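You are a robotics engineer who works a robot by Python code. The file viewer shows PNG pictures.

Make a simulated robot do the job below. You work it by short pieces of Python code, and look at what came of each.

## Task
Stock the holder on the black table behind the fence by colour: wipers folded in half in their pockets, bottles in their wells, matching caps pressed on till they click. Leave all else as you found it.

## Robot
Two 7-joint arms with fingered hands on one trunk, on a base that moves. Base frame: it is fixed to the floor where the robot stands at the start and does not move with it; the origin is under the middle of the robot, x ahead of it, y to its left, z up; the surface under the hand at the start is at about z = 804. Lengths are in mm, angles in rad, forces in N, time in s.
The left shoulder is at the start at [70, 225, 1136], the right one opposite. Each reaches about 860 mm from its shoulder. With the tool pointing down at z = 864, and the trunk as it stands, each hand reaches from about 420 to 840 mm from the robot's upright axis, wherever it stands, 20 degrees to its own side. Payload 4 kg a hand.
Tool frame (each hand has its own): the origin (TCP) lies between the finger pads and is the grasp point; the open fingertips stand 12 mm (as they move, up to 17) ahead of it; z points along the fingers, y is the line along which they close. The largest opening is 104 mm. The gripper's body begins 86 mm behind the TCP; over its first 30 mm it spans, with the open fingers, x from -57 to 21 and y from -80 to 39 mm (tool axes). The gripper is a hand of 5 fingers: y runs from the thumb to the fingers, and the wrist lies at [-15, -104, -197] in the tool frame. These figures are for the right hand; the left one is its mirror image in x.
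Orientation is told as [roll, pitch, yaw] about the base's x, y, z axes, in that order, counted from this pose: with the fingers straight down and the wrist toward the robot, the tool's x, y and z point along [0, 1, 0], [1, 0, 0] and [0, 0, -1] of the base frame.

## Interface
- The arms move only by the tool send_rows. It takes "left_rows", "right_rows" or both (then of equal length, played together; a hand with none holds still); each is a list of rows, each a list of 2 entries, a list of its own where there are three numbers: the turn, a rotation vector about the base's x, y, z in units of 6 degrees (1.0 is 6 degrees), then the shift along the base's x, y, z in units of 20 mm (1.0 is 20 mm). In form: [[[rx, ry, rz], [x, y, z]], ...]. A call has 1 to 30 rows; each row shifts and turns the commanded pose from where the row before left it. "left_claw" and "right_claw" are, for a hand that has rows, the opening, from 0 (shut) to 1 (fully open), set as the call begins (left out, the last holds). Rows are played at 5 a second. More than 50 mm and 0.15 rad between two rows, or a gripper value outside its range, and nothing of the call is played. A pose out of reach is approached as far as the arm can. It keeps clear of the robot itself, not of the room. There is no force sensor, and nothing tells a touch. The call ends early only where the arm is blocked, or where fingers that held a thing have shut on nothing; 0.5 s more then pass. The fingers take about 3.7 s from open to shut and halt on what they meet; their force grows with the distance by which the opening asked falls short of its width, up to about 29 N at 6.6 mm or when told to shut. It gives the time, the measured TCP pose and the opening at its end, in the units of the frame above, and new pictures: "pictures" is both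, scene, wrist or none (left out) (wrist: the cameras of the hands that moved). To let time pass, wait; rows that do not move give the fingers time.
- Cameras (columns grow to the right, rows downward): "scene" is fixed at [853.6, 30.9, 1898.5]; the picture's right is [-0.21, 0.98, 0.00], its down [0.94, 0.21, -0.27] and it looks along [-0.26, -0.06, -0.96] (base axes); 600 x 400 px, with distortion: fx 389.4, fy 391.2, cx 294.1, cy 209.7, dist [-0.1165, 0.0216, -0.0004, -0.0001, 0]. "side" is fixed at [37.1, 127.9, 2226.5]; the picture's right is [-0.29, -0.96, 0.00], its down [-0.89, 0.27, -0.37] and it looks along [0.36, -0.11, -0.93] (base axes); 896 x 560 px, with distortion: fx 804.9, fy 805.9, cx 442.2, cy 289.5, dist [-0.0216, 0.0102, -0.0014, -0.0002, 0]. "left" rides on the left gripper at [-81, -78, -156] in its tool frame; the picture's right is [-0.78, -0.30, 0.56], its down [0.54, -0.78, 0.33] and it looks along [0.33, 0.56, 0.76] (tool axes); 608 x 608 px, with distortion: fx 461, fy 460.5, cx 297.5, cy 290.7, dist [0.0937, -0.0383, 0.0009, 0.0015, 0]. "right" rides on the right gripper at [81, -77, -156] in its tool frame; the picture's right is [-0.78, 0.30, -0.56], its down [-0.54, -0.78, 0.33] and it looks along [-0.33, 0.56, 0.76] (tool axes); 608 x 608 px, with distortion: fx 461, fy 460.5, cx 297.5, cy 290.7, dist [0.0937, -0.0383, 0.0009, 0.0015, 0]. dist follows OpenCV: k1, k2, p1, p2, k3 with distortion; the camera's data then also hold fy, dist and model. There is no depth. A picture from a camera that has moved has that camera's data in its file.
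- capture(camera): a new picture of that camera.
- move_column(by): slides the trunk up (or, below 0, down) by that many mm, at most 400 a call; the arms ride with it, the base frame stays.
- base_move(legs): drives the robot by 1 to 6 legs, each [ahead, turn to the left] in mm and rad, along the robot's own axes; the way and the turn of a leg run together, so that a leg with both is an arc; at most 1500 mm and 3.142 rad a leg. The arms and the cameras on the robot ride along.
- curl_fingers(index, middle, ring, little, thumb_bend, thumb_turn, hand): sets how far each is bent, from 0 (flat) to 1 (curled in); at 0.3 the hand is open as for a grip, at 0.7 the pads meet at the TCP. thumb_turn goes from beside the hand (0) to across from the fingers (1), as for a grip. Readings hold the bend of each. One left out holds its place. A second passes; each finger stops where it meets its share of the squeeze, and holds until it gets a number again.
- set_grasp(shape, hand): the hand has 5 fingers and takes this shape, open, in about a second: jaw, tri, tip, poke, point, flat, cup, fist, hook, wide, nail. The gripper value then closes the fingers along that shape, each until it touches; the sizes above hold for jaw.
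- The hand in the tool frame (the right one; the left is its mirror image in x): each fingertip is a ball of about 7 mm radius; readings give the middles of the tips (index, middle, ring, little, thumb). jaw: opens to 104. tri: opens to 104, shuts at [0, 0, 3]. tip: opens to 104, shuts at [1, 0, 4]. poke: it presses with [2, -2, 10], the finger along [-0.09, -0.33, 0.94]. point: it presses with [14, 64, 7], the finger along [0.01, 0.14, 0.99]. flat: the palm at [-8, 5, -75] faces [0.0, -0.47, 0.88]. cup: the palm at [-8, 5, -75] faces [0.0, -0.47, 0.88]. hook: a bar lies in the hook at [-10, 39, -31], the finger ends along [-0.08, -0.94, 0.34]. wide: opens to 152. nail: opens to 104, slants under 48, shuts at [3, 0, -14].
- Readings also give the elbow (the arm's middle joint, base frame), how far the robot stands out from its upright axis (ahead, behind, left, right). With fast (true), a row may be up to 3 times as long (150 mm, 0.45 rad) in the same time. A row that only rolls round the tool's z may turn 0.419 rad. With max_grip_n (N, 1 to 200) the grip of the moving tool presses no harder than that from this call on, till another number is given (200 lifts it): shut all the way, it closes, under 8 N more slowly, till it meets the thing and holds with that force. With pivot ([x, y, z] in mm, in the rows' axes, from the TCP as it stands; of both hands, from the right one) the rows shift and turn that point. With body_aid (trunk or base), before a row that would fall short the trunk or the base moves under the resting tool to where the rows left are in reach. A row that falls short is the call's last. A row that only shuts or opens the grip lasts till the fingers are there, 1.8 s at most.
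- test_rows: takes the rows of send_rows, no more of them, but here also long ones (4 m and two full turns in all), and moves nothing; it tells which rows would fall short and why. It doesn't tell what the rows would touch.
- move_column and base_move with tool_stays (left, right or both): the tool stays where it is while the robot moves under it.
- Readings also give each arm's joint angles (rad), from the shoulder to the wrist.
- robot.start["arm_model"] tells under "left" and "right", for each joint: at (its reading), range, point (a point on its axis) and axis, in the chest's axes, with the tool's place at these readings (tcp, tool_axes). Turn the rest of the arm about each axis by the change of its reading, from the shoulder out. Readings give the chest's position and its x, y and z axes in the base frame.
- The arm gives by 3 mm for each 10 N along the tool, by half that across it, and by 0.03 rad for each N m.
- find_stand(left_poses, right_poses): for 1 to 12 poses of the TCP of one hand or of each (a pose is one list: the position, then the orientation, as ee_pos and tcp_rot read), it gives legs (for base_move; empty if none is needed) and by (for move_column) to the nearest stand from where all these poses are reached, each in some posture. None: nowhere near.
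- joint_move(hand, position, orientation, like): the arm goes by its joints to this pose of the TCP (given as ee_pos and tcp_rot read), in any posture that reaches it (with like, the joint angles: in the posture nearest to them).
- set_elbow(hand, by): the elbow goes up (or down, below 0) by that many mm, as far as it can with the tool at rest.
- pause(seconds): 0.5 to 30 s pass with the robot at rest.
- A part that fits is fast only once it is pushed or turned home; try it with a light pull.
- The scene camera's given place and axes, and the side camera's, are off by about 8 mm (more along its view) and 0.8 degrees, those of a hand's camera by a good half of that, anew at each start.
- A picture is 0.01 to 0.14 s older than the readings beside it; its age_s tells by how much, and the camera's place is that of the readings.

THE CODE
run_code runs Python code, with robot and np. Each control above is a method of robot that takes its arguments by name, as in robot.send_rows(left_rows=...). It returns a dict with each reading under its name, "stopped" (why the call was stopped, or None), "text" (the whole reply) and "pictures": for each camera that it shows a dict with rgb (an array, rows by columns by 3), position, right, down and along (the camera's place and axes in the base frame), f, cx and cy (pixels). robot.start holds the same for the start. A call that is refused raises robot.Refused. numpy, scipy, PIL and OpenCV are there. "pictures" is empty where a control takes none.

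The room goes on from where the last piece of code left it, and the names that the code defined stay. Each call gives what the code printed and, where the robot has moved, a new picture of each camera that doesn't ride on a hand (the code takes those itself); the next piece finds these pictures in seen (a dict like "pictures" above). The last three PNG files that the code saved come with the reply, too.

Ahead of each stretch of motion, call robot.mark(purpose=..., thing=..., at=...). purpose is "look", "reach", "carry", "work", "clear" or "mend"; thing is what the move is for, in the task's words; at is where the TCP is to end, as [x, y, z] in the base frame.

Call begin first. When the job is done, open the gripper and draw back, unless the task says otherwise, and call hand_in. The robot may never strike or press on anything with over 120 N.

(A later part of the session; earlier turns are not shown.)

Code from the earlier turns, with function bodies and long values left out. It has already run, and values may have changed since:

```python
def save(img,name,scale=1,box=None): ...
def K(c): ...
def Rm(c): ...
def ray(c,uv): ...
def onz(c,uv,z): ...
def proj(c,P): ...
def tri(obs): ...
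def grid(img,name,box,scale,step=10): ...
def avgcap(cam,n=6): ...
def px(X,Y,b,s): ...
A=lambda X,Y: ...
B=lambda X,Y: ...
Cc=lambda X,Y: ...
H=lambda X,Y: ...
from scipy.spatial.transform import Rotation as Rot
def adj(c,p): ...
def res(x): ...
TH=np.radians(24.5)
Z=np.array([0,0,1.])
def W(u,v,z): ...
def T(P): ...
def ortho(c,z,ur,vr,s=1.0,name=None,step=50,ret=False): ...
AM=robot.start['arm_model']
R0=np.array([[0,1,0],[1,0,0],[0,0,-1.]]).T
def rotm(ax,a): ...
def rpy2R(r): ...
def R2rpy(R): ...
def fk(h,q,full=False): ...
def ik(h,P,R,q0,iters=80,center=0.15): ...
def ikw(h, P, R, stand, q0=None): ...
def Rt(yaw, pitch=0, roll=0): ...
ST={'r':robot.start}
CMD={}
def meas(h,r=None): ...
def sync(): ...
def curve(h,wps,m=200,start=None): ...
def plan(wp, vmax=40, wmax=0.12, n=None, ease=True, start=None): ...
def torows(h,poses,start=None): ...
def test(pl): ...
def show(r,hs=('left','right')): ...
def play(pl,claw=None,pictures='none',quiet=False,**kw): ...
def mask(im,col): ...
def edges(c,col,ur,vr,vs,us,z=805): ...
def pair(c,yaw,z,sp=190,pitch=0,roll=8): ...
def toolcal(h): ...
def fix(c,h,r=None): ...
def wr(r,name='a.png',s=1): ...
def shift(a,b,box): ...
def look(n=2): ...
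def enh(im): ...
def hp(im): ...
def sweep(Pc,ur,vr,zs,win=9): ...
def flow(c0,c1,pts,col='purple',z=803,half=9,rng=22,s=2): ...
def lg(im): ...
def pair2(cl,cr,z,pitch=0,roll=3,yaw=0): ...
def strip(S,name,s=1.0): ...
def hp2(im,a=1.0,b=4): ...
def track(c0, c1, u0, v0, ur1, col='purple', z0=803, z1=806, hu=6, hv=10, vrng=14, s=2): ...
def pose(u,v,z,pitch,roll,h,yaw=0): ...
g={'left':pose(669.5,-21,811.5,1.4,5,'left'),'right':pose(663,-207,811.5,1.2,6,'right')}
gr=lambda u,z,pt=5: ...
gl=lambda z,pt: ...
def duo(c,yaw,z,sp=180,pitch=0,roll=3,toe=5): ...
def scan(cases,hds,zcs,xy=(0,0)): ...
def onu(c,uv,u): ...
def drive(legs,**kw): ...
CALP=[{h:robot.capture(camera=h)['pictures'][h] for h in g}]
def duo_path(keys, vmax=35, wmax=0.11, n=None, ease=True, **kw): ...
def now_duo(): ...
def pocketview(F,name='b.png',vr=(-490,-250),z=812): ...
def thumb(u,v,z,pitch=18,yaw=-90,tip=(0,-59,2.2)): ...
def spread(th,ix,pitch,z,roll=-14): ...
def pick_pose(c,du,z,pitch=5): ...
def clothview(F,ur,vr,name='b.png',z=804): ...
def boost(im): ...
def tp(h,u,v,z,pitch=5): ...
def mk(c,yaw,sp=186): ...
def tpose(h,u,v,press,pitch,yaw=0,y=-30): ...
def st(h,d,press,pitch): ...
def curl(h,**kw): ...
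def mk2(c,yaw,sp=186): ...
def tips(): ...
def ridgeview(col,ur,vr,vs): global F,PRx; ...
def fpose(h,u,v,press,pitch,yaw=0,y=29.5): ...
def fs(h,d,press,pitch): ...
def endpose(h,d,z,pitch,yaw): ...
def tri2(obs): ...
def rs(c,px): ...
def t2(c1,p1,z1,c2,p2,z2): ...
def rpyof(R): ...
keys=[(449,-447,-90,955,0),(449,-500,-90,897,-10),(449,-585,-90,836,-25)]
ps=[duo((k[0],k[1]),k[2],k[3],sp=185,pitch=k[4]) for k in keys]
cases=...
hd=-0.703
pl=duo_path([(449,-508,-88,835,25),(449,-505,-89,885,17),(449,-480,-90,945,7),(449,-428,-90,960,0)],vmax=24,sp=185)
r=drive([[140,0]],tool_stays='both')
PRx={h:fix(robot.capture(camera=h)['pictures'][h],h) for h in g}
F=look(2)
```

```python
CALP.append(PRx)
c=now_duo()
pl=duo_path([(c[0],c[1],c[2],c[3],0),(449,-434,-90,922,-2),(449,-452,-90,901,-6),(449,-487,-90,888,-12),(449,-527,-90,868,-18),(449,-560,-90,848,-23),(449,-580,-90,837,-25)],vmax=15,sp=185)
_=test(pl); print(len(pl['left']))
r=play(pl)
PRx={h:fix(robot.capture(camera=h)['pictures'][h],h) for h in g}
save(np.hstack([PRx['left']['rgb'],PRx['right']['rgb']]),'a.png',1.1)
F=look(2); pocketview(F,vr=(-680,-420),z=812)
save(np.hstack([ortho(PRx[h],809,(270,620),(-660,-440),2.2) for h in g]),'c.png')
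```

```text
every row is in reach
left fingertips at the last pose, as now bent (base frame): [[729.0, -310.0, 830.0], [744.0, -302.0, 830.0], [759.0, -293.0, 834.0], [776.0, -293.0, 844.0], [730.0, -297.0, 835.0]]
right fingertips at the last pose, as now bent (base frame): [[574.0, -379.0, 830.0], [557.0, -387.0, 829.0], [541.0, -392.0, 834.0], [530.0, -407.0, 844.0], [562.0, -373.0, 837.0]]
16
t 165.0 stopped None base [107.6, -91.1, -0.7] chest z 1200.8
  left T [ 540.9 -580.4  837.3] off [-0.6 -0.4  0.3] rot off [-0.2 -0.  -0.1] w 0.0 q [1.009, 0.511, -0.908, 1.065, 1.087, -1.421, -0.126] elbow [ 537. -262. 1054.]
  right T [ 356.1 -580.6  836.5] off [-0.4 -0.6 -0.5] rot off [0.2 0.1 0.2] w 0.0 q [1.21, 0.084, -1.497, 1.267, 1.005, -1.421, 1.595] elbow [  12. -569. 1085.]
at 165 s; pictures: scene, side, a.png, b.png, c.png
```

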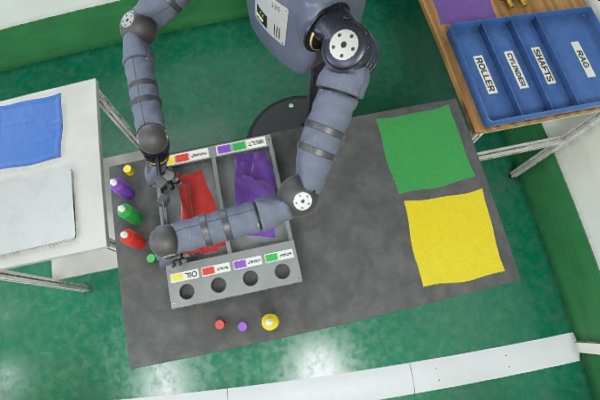

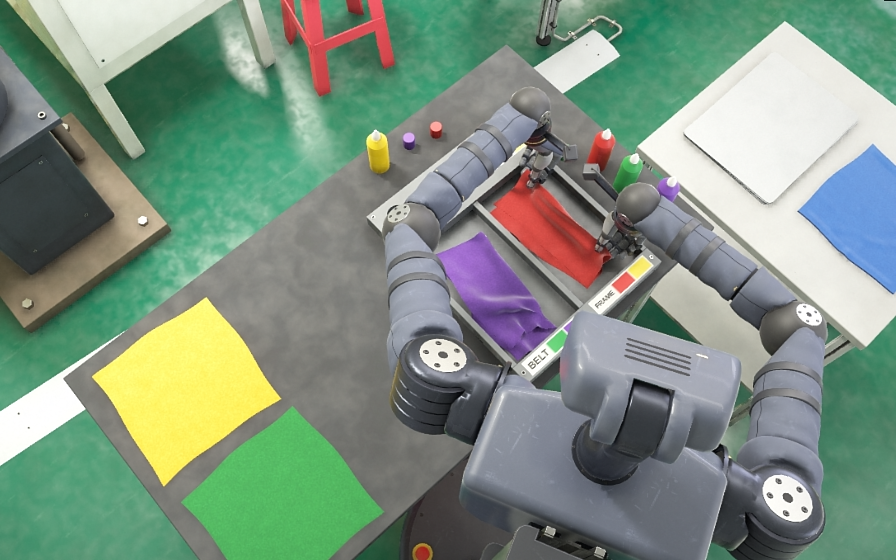

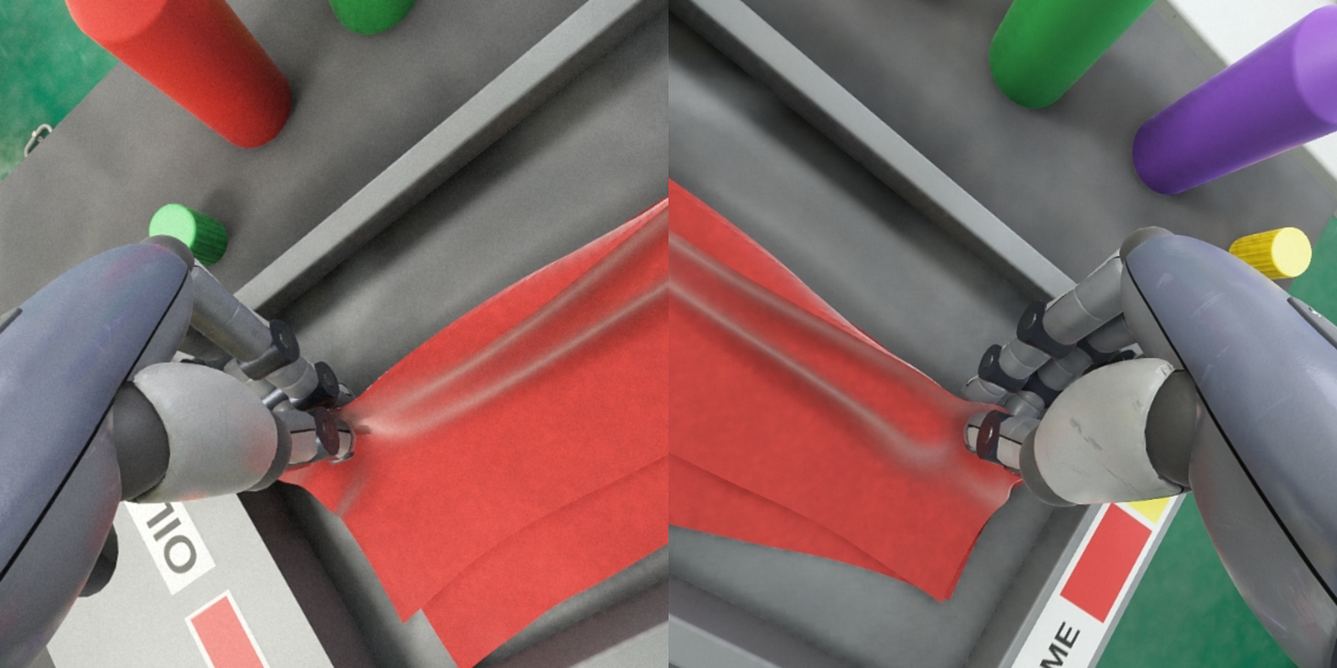

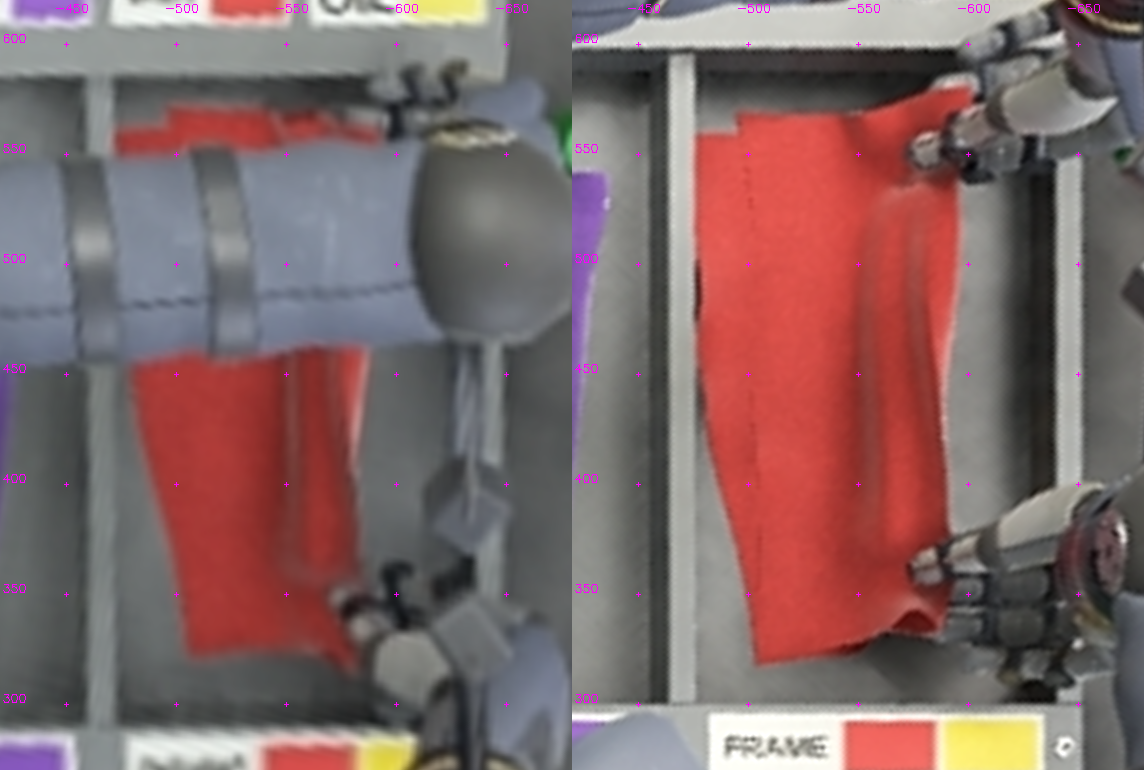

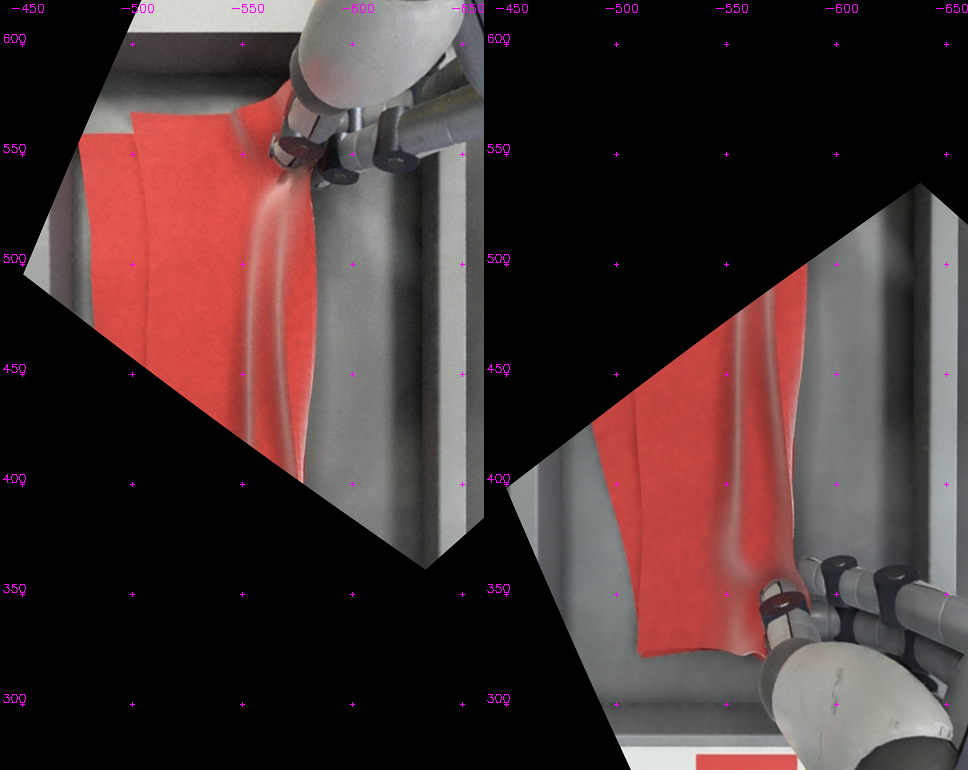

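```python
CALP.append(PRx)
robot.mark(purpose='clear',thing='red wiper',at=[float(x) for x in W(541,-600,905)])
pl=duo_path([(449,-580,-90,837,-25),(449,-587,-90,836,-25),(449,-594,-90,843,-24),(449,-602,-90,862,-18),(449,-598,-90,905,-3)],n=11,sp=185,ease=False)
# slow start so that the fingers open before the hands rise
kk=np.array([(449,-580,-90,837,-25),(449,-584,-90,836,-25),(449,-588,-90,837,-25),(449,-592,-90,840,-25),(449,-596,-90,844,-24),(449,-599,-90,850,-23),(449,-602,-90,859,-20),(449,-603,-90,872,-16),(449,-602,-90,888,-11),(449,-599,-90,903,-6),(449,-595,-90,914,-2),(449,-593,-90,918,0)])[1:]
ps=[duo((a[0],a[1]),a[2],a[3],pitch=a[4],sp=185) for a in kk]; pl={h:[p[h] for p in ps] for h in g}
r=play(pl,{'left':0.43,'right':0.43})
PRx={h:fix(robot.capture(camera=h)['pictures'][h],h) for h in g}
save(np.hstack([PRx['left']['rgb'],PRx['right']['rgb']]),'a.png',1.1)
F=look(2); pocketview(F,vr=(-660,-270),z=812)
save(np.hstack([ortho(PRx[h],809,(270,620),(-660,-440),2.2) for h in g]),'c.png')
```

```text
t 168.1 stopped None base [107.6, -91.1, -0.7] chest z 1201.1
  left T [ 541.5 -593.2  917.8] off [-0.  -0.2 -0.2] rot off [ 0.  -0.1 -0.2] w 44.3 q [0.878, 0.737, -0.749, 1.501, 1.115, -1.168, -0.035] elbow [ 572. -187. 1050.]
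  right T [ 357.1 -593.1  918. ] off [ 0.6 -0.1  0. ] rot off [ 0.1 -0.2 -0.1] w 44.0 q [1.391, 0.061, -1.63, 1.532, 0.759, -1.628, 1.864] elbow [  26. -580. 1141.]
at 168 s; pictures: scene, side, a.png, b.png, c.png
```

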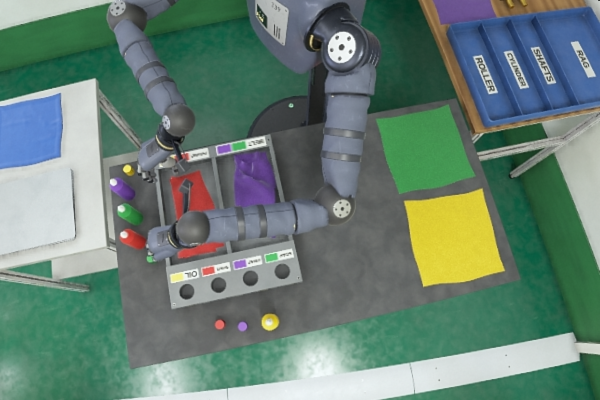

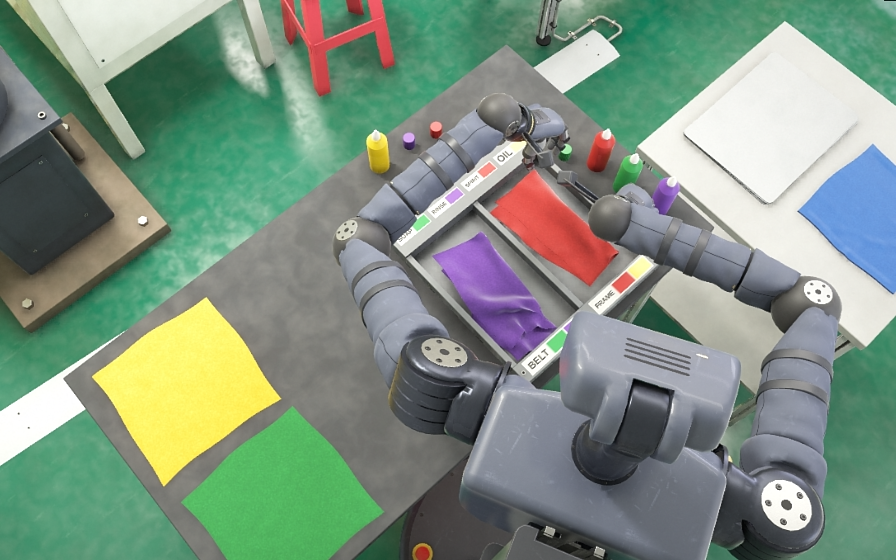

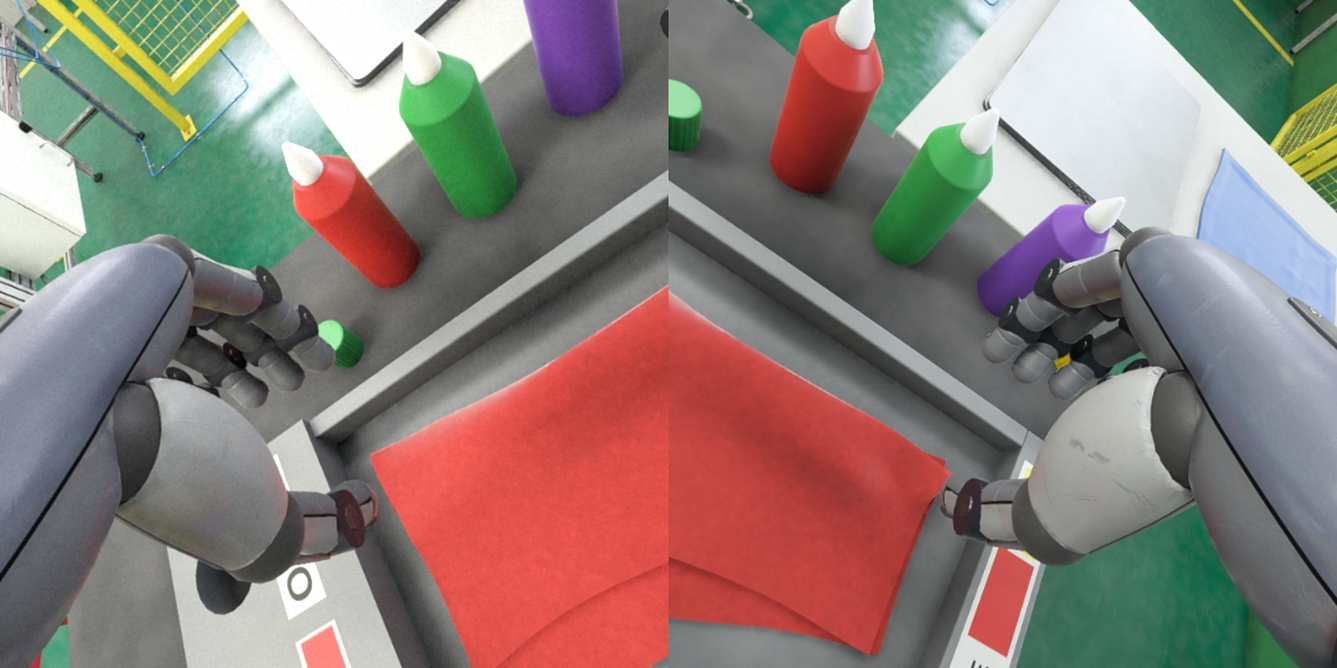

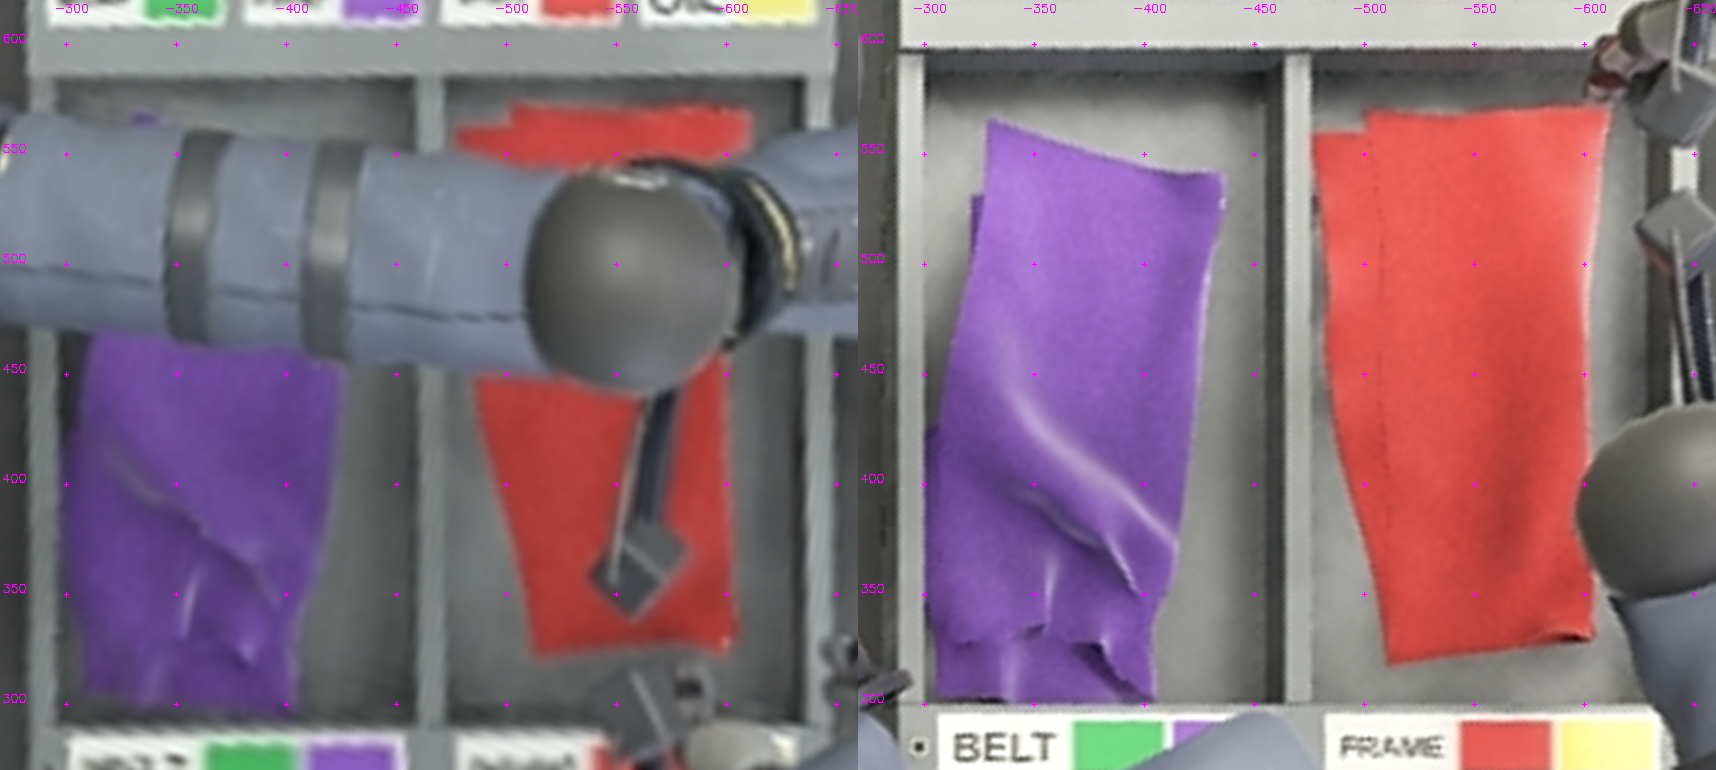

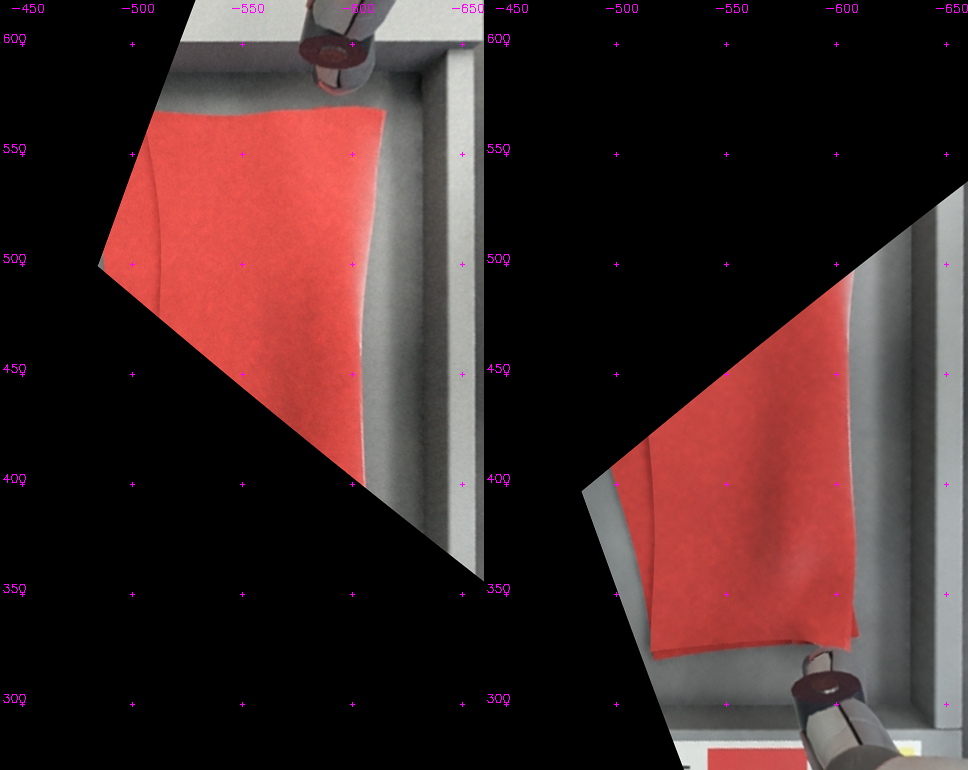

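```python
CALP.append(PRx)
F=look(3); clothview(F,(240,830),(10,340))
for col,ur in (('green',(245,530)),('yellow',(530,830))):
    for c in F:
        print(col,c); edges(F[c],col,ur,(20,330),[70,85,130,176,220,268,285],[ (ur[0]+ur[1])/2-20,(ur[0]+ur[1])/2],z=804)
def B(u,v): return tuple(W(u,v,0)[:2])
gp={'gpick':duo((400,176),0,815,sp=185,pitch=5),'gend':duo((425,176),0,815,sp=185,pitch=-3),'glift':duo((430,176),0,960,sp=185,pitch=0)}
yp={'ypick':duo((690,173),-3,815,sp=185,pitch=5),'yend':duo((715,173),-3,815,sp=185,pitch=-3),'ylift':duo((690,173),-3,960,sp=185,pitch=0)}
for xy in ((60,-128),(-57,-71),(0,0)):
    print(xy); scan(gp,[5,15,25,35],[1200],xy=B(*xy)); scan(yp,[5,15,25],[1200],xy=B(*xy))
```

```text
green scene
  v 70 u 267.0 514.0 mid 390.5
  v 85 u 269.5 512.5 mid 391.0
  v 130 u 271.5 515.0 mid 393.25
  v 176 u 269.5 519.5 mid 394.5
  v 220 u 270.5 515.5 mid 393.0
  v 268 u 266.5 510.5 mid 388.5
  v 285 u 264.0 510.0 mid 387.0
  u 367.5 v 47.5 297.5 mid 172.5
  u 387.5 v 47.0 297.5 mid 172.25
green side
  v 70 u 266.5 513.5 mid 390.0
  v 85 u 268.5 513.0 mid 390.75
  v 130 u 270.5 516.0 mid 393.25
  v 176 u 269.0 520.0 mid 394.5
  v 220 u 308.5 516.0 mid 412.25
  v 268 u 351.5 511.5 mid 431.5
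  v 285 u 367.0 510.5 mid 438.75
  u 367.5 v 48.5 286.0 mid 167.25
  u 387.5 v 47.5 298.5 mid 173.0
yellow scene
  v 70 u 538.5 794.0 mid 666.25
  v 85 u 541.5 794.5 mid 668.0
  v 130 u 548.0 801.5 mid 674.75
  v 176 u 550.0 807.5 mid 678.75
  v 220 u 552.5 805.5 mid 679.0
  v 268 u 554.5 805.0 mid 679.75
  v 285 u 553.0 805.5 mid 679.25
  u 660.0 v 45.0 304.0 mid 174.5
  u 680.0 v 43.0 302.5 mid 172.75
yellow side
  v 70 u 539.5 793.0 mid 666.25
  v 85 u 542.5 793.5 mid 668.0
  v 130 u 549.0 800.0 mid 674.5
  v 176 u 550.5 805.0 mid 677.75
  v 220 u 553.5 803.5 mid 678.5
  v 268 u 556.0 804.0 mid 680.0
  v 285 u 554.5 805.0 mid 679.75
  u 660.0 v 46.5 302.0 mid 174.25
  u 680.0 v 44.0 300.5 mid 172.25
(60, -128)
chest 1200
gpick     5:0.33j4/0.22j6 15:0.40j4/0.16j6 25:0.50j4/0.18j6 35:0.63j4/0.24j6
gend      5:0.41j4/0.25j2 15:0.50j4/0.25j6 25:0.62j4/0.19j6 35:0.77j4/0.13j6
glift     5:0.22j4/0.18j2 15:0.32j4/0.32j2 25:0.44j4/0.43j6 35:0.59j4/0.34j4
chest 1200
ypick     5:1.18j4/0.13j2 15:0.93j2/0.41j2 25:0.60j2/0.63j6
yend      5:0.91j4/  --   15:0.58j4/0.35j2 25:  --  /0.62j2
ylift     5:0.89j6/0.20j2 15:0.90j6/0.47j2 25:0.66j2/0.45j6
(-57, -71)
chest 1200
gpick     5:0.51j4/0.42j6 15:0.63j4/0.34j6 25:0.77j4/0.26j6 35:0.88j2/0.21j6
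gend      5:0.64j4/0.45j2 15:0.78j4/0.43j6 25:0.94j4/0.37j6 35:0.75j2/0.33j6
glift     5:0.46j4/0.46j2 15:0.60j4/0.44j6 25:0.77j4/0.41j6 35:0.81j2/0.34j4
chest 1200
ypick     5:0.37j4/  --   15:  --  /0.36j2 25:  --  /0.67j2
yend      5:  --  /  --   15:  --  /  --   25:  --  /0.56j2
ylift     5:0.60j4/  --   15:  --  /0.45j2 25:  --  /0.63j6
(0, 0)
chest 1200
gpick     5:0.27j4/0.31j6 15:0.38j4/0.26j6 25:0.50j4/0.23j6 35:0.64j4/0.19j4
gend      5:0.38j4/0.38j6 15:0.51j4/0.31j6 25:0.65j4/0.26j6 35:0.81j2/0.24j4
glift     5:0.19j4/0.44j4 15:0.32j4/0.30j4 25:0.47j4/0.16j4 35:0.63j4/0.02j4
chest 1200
ypick     5:0.92j2/0.45j2 15:0.62j2/0.69j2 25:  --  /0.75j6
yend      5:0.68j4/0.32j2 15:  --  /0.63j2 25:  --  /0.78j6
ylift     5:0.88j6/0.50j2 15:0.66j2/0.58j6 25:0.28j2/0.51j6
at 168 s; pictures: b.png
```

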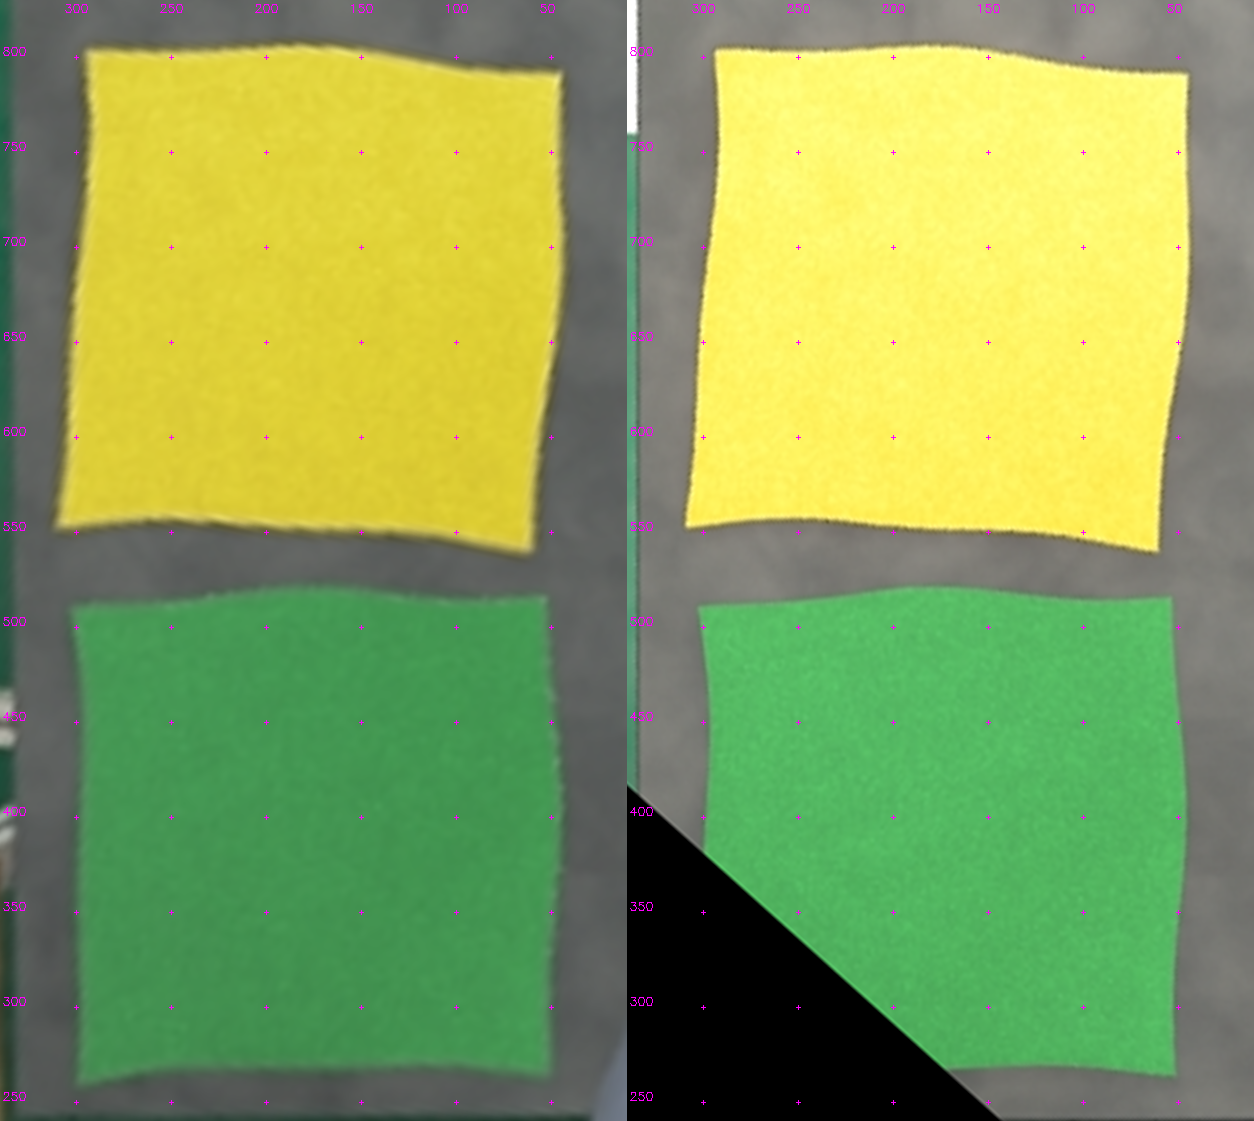

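```python
gl={'start':duo((449,-255),-90,958,sp=185,pitch=0),'low':duo((449,-280),-90,900,sp=185,pitch=-6),'mid':duo((449,-350),-90,870,sp=185,pitch=-18),'end':duo((449,-412),-90,842,sp=185,pitch=-25),'up':duo((449,-425),-90,918,sp=185,pitch=0),
'd2start':duo((449,-490),-90,950,sp=185,pitch=15),'d2end':duo((449,-340),-90,842,sp=185,pitch=25)}
for xy in ((0,0),(0,-90),(-57,-71),(60,-128)):
    print(xy); scan(gl,[-35,-45,-55,-65],[1200],xy=B(*xy))
print(AM['right']['range'])
```

```text
(0, 0)
chest 1200
start     -35:0.83j6/0.27j7 -45:0.82j4/0.26j2 -55:0.67j4/0.11j2 -65:0.56j4/  --  
low       -35:0.83j6/0.35j7 -45:0.84j6/0.37j6 -55:0.82j4/0.22j2 -65:0.69j4/0.05j2
mid       -35:0.49j2/0.42j6 -45:0.73j6/0.44j6 -55:0.73j6/0.45j2 -65:0.76j6/0.23j2
end       -35:  --  /0.46j6 -45:  --  /0.48j6 -55:0.68j6/0.52j6 -65:0.68j6/0.27j2
up        -35:0.45j2/0.33j6 -45:0.77j2/0.35j6 -55:0.92j6/0.35j6 -65:0.96j6/0.24j2
d2start   -35:0.35j2/0.13j6 -45:0.70j2/0.11j6 -55:0.99j2/0.19j6 -65:1.10j4/0.25j2
d2end     -35:0.88j2/0.21j2 -45:1.09j4/0.16j2 -55:0.93j4/0.10j2 -65:0.72j3/0.01j2
(0, -90)
chest 1200
start     -35:0.77j4/0.15j7 -45:0.63j4/0.04j2 -55:0.51j4/  --   -65:0.43j4/  --  
low       -35:0.82j6/0.19j7 -45:0.75j4/0.18j2 -55:0.62j4/0.03j2 -65:0.52j4/  --  
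mid       -35:0.72j6/0.40j6 -45:0.72j6/0.43j6 -55:0.75j6/0.30j2 -65:0.77j4/0.11j2
end       -35:0.48j2/0.44j6 -45:0.68j6/0.47j6 -55:0.68j6/0.44j2 -65:0.71j6/0.22j2
up        -35:0.78j2/0.34j6 -45:0.91j6/0.36j6 -55:0.91j4/0.28j2 -65:0.76j4/0.11j2
d2start   -35:0.71j2/0.25j6 -45:0.98j2/0.26j6 -55:0.96j4/0.23j6 -65:0.81j4/0.14j2
d2end     -35:1.03j4/0.07j2 -45:0.88j4/0.02j2 -55:0.76j4/  --   -65:0.68j4/  --  
(-57, -71)
chest 1200
start     -35:0.79j6/0.18j2 -45:0.83j6/0.02j2 -55:0.75j4/  --   -65:0.66j4/  --  
low       -35:0.80j6/0.32j2 -45:0.83j6/0.14j2 -55:0.87j4/  --   -65:0.76j4/  --  
mid       -35:0.68j2/0.42j6 -45:0.71j6/0.41j2 -55:0.73j6/0.19j2 -65:0.79j6/  --  
end       -35:  --  /0.46j6 -45:0.51j4/0.48j6 -55:0.67j6/0.29j2 -65:0.69j6/0.03j2
up        -35:0.64j2/0.35j6 -45:0.88j6/0.34j6 -55:0.91j6/0.20j2 -65:0.99j6/  --  
d2start   -35:0.55j2/0.22j6 -45:0.87j2/0.17j6 -55:1.10j6/0.20j6 -65:1.07j4/  --  
d2end     -35:0.98j2/0.06j2 -45:0.96j5/  --   -55:0.81j5/  --   -65:0.74j5/  --  
(60, -128)
chest 1200
start     -35:0.49j4/  --   -45:0.36j4/  --   -55:0.26j4/  --   -65:0.19j4/  --  
low       -35:0.61j4/  --   -45:0.47j4/0.11j7 -55:0.36j4/0.01j2 -65:0.27j4/  --  
mid       -35:0.73j6/0.24j7 -45:0.73j6/0.36j7 -55:0.61j4/0.33j2 -65:0.49j4/0.17j2
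end       -35:0.69j2/0.41j6 -45:0.68j6/0.44j6 -55:0.69j6/0.47j6 -65:0.73j6/0.35j2
up        -35:0.91j6/0.19j7 -45:0.76j4/0.32j7 -55:0.61j4/0.30j2 -65:0.48j4/0.15j2
d2start   -35:0.85j2/0.21j7 -45:0.82j4/0.25j6 -55:0.66j4/0.26j6 -65:0.53j4/0.15j2
d2end     -35:0.75j4/0.07j2 -45:0.62j4/0.04j2 -55:0.53j4/0.01j2 -65:  --  /  --  
[[-1.15192, 2.96706], [-0.40143, 2.56563], [-2.56563, 2.56563], [0.03491, 2.51327], [-2.86234, 2.86234], [-2.00713, 2.00713], [-3.00197, 3.00197]]
at 168 s; pictures: none, as the robot has not moved
```

```python
def basepose(): return np.array(ST['r']['robot x, y, heading'],float)
def relpose(PR,bfin,bnow=None):
    # the pose to take now so that it becomes PR once the base stands at bfin
    bnow=basepose() if bnow is None else bnow
    Rz=rotm(Z,bnow[2]-bfin[2]); P,R=PR
    return (Rz@(P-np.array([bfin[0],bfin[1],0]))+np.array([bnow[0],bnow[1],0]),Rz@R)
def after(legs,b=None):
    x,y,a=basepose() if b is None else b
    for d,t in legs:
        if abs(t)<1e-6: x+=d*np.cos(a); y+=d*np.sin(a)
        else: r_=d/t; x+=r_*(np.sin(a+t)-np.sin(a)); y-=r_*(np.cos(a+t)-np.cos(a))
        a+=t
    return np.array([x,y,a])
legs=[[-140,0],[0,float(TH+np.radians(13)-basepose()[2])]]
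bf=after(legs); print(bf)
tgt=duo((402,172.5),0,885,sp=186,pitch=5)
robot.mark(purpose='reach',thing='green wiper',at=[float(x) for x in W(402,265,815)])
pl=plan({h:[relpose(tgt[h],bf)] for h in g},vmax=40)
_=test(pl); print(len(pl['left']))
r=play(pl)
r=drive(legs)
```

```text
[ 0.52209378 -0.90952379  0.65449847]
every row is in reach
left fingertips at the last pose, as now bent (base frame): [[572.0, -281.0, 884.0], [587.0, -272.0, 883.0], [602.0, -263.0, 886.0], [615.0, -256.0, 898.0], [546.0, -227.0, 879.0]]
right fingertips at the last pose, as now bent (base frame): [[439.0, -382.0, 884.0], [426.0, -393.0, 883.0], [413.0, -405.0, 886.0], [403.0, -415.0, 898.0], [394.0, -341.0, 879.0]]
7
t 170.0 stopped None base [107.6, -91.1, -0.7] chest z 1201.5
  left T [ 406.2 -462.9  885.6] off [-0.5 -0.1  0.6] rot off [-0.2 -0.2  0. ] w 44.3 q [0.415, 0.918, -0.737, 2.285, 0.527, -1.204, 0.749] elbow [ 565.  -74. 1014.]
  right T [ 225.5 -502.5  885.1] off [0.5 0.3 0.1] rot off [0.2 0.  0.2] w 44.0 q [1.33, 0.326, -1.834, 2.199, 0.522, -1.756, 2.061] elbow [ -60. -602. 1120.]
t 174.7 stopped None base [2.3, 1.7, 0.637] chest z 1201.5
  left T [406.9 261.2 884.9] off [0. 0. 0.] rot off [0. 0. 0.] w 44.3 q [0.414, 0.92, -0.735, 2.281, 0.532, -1.201, 0.745] elbow [  64.  504. 1015.]
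  right T [404.1  75.5 884.6] off [0. 0. 0.] rot off [0. 0. 0.] w 44.0 q [1.328, 0.325, -1.833, 2.197, 0.522, -1.756, 2.061] elbow [ 436. -225. 1120.]
at 175 s; pictures: scene, side
```

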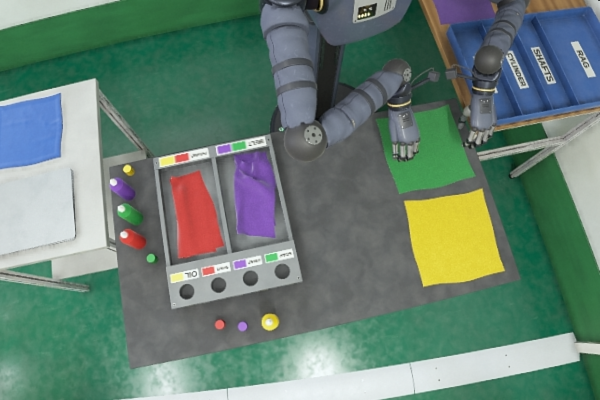

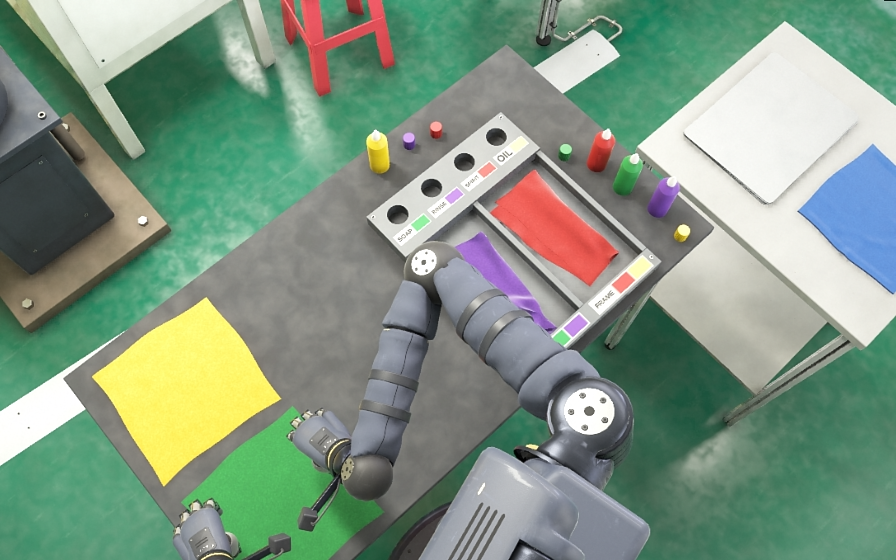

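```python
PRx={h:fix(robot.capture(camera=h)['pictures'][h],h) for h in g}
for h in g:
    print(h); edges(PRx[h],'green',(245,530),(20,330),[100,130,176,220,250],[450,480],z=804)
clothview(PRx,(250,580),(30,320),'c.png')
```

```text
left
  v 100 u 449.0 514.0 mid 481.5
  v 130 u 412.0 517.0 mid 464.5
  v 176 u 357.0 520.5 mid 438.75
  v 220 u 310.0 517.0 mid 413.5
  v 250 u 321.5 513.5 mid 417.5
  u 450 v 99.5 294.5 mid 197.0
  u 480 v 75.5 296.5 mid 186.0
right
  v 100 u 312.0 515.0 mid 413.5
  v 130 u 318.5 518.5 mid 418.5
  v 176 u 376.0 522.0 mid 449.0
  v 220 u 433.0 518.5 mid 475.75
  v 250 u 473.0 515.5 mid 494.25
  u 450 v 50.0 232.5 mid 141.25
  u 480 v 53.0 255.5 mid 154.25
at 175 s; pictures: c.png
```

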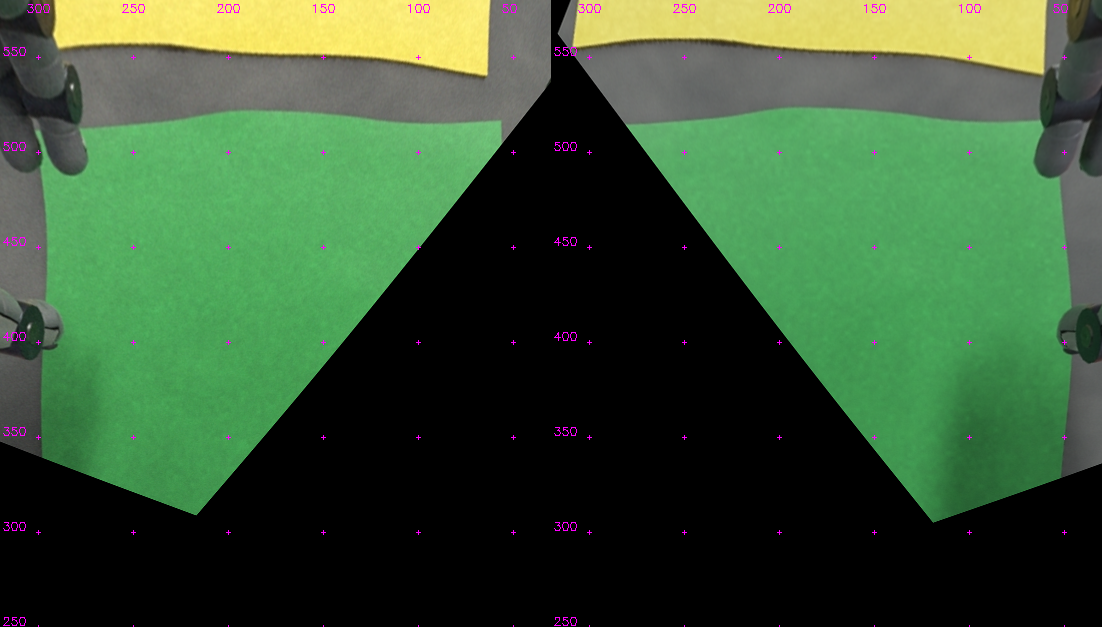

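```python
yw=0.7; dirn=np.array([np.cos(np.radians(yw)),np.sin(np.radians(yw))])
f=mk2((372,172.5),yw,186)
pl=plan({h:[f(0,-12)[h],f(0,2.3)[h]] for h in g},vmax=18)
for s in (0.5,4,8,12,16,16):
    for h in g: pl[h].append(f(s,2.3)[h])
print(len(pl['left']))
r=play(pl,max_grip_n=8)
tips()
ridgeview('green',(245,535),(30,320),[70,85,130,176,220,268,285])
```

```text
13
t 177.7 stopped None base [2.3, 1.7, 0.636] chest z 1201.4
  left T [414.4 264.9 815.7] off [-2.  -1.3  2. ] rot off [-0.1  0.2  0. ] w 42.1 q [0.312, 0.862, -0.784, 2.126, 0.391, -1.049, 0.742] elbow [ 52. 487. 991.]
  right T [415.3  80.2 815.1] off [-3.3  0.3  2.8] rot off [-0.2  0.4  0.2] w 42.8 q [1.232, 0.318, -1.943, 2.042, 0.375, -1.597, 2.054] elbow [ 427. -226. 1088.]
left index,middle,thumb [array([443.2, 256.3, 815.1]), array([444.7, 273.8, 814. ]), array([387.7, 266.5, 810.5])]
right index,middle,thumb [array([443.9,  88.7, 814.1]), array([445.2,  72.5, 813.5]), array([385.5,  77.1, 809.7])]
scene
  v 70 u 291.0 514.0 mid 402.5
  v 85 u 458.0 512.5 mid 485.25
  v 130 u 421.0 515.5 mid 468.25
  v 176 u 284.5 519.5 mid 402.0
  v 220 u 285.5 515.5 mid 400.5
  v 268 u 282.0 510.5 mid 396.25
  v 285 u 279.0 509.5 mid 394.25
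side
  v 70 u 285.0 513.5 mid 399.25
  v 85 u 286.0 513.0 mid 399.5
  v 130 u 287.0 516.0 mid 401.5
  v 176 u 284.5 520.0 mid 402.25
  v 220 u 308.5 516.0 mid 412.25
  v 268 u 360.5 511.5 mid 436.0
  v 285 u 367.0 510.5 mid 438.75
at 178 s; pictures: scene, side, a.png, b.png, c.png
```

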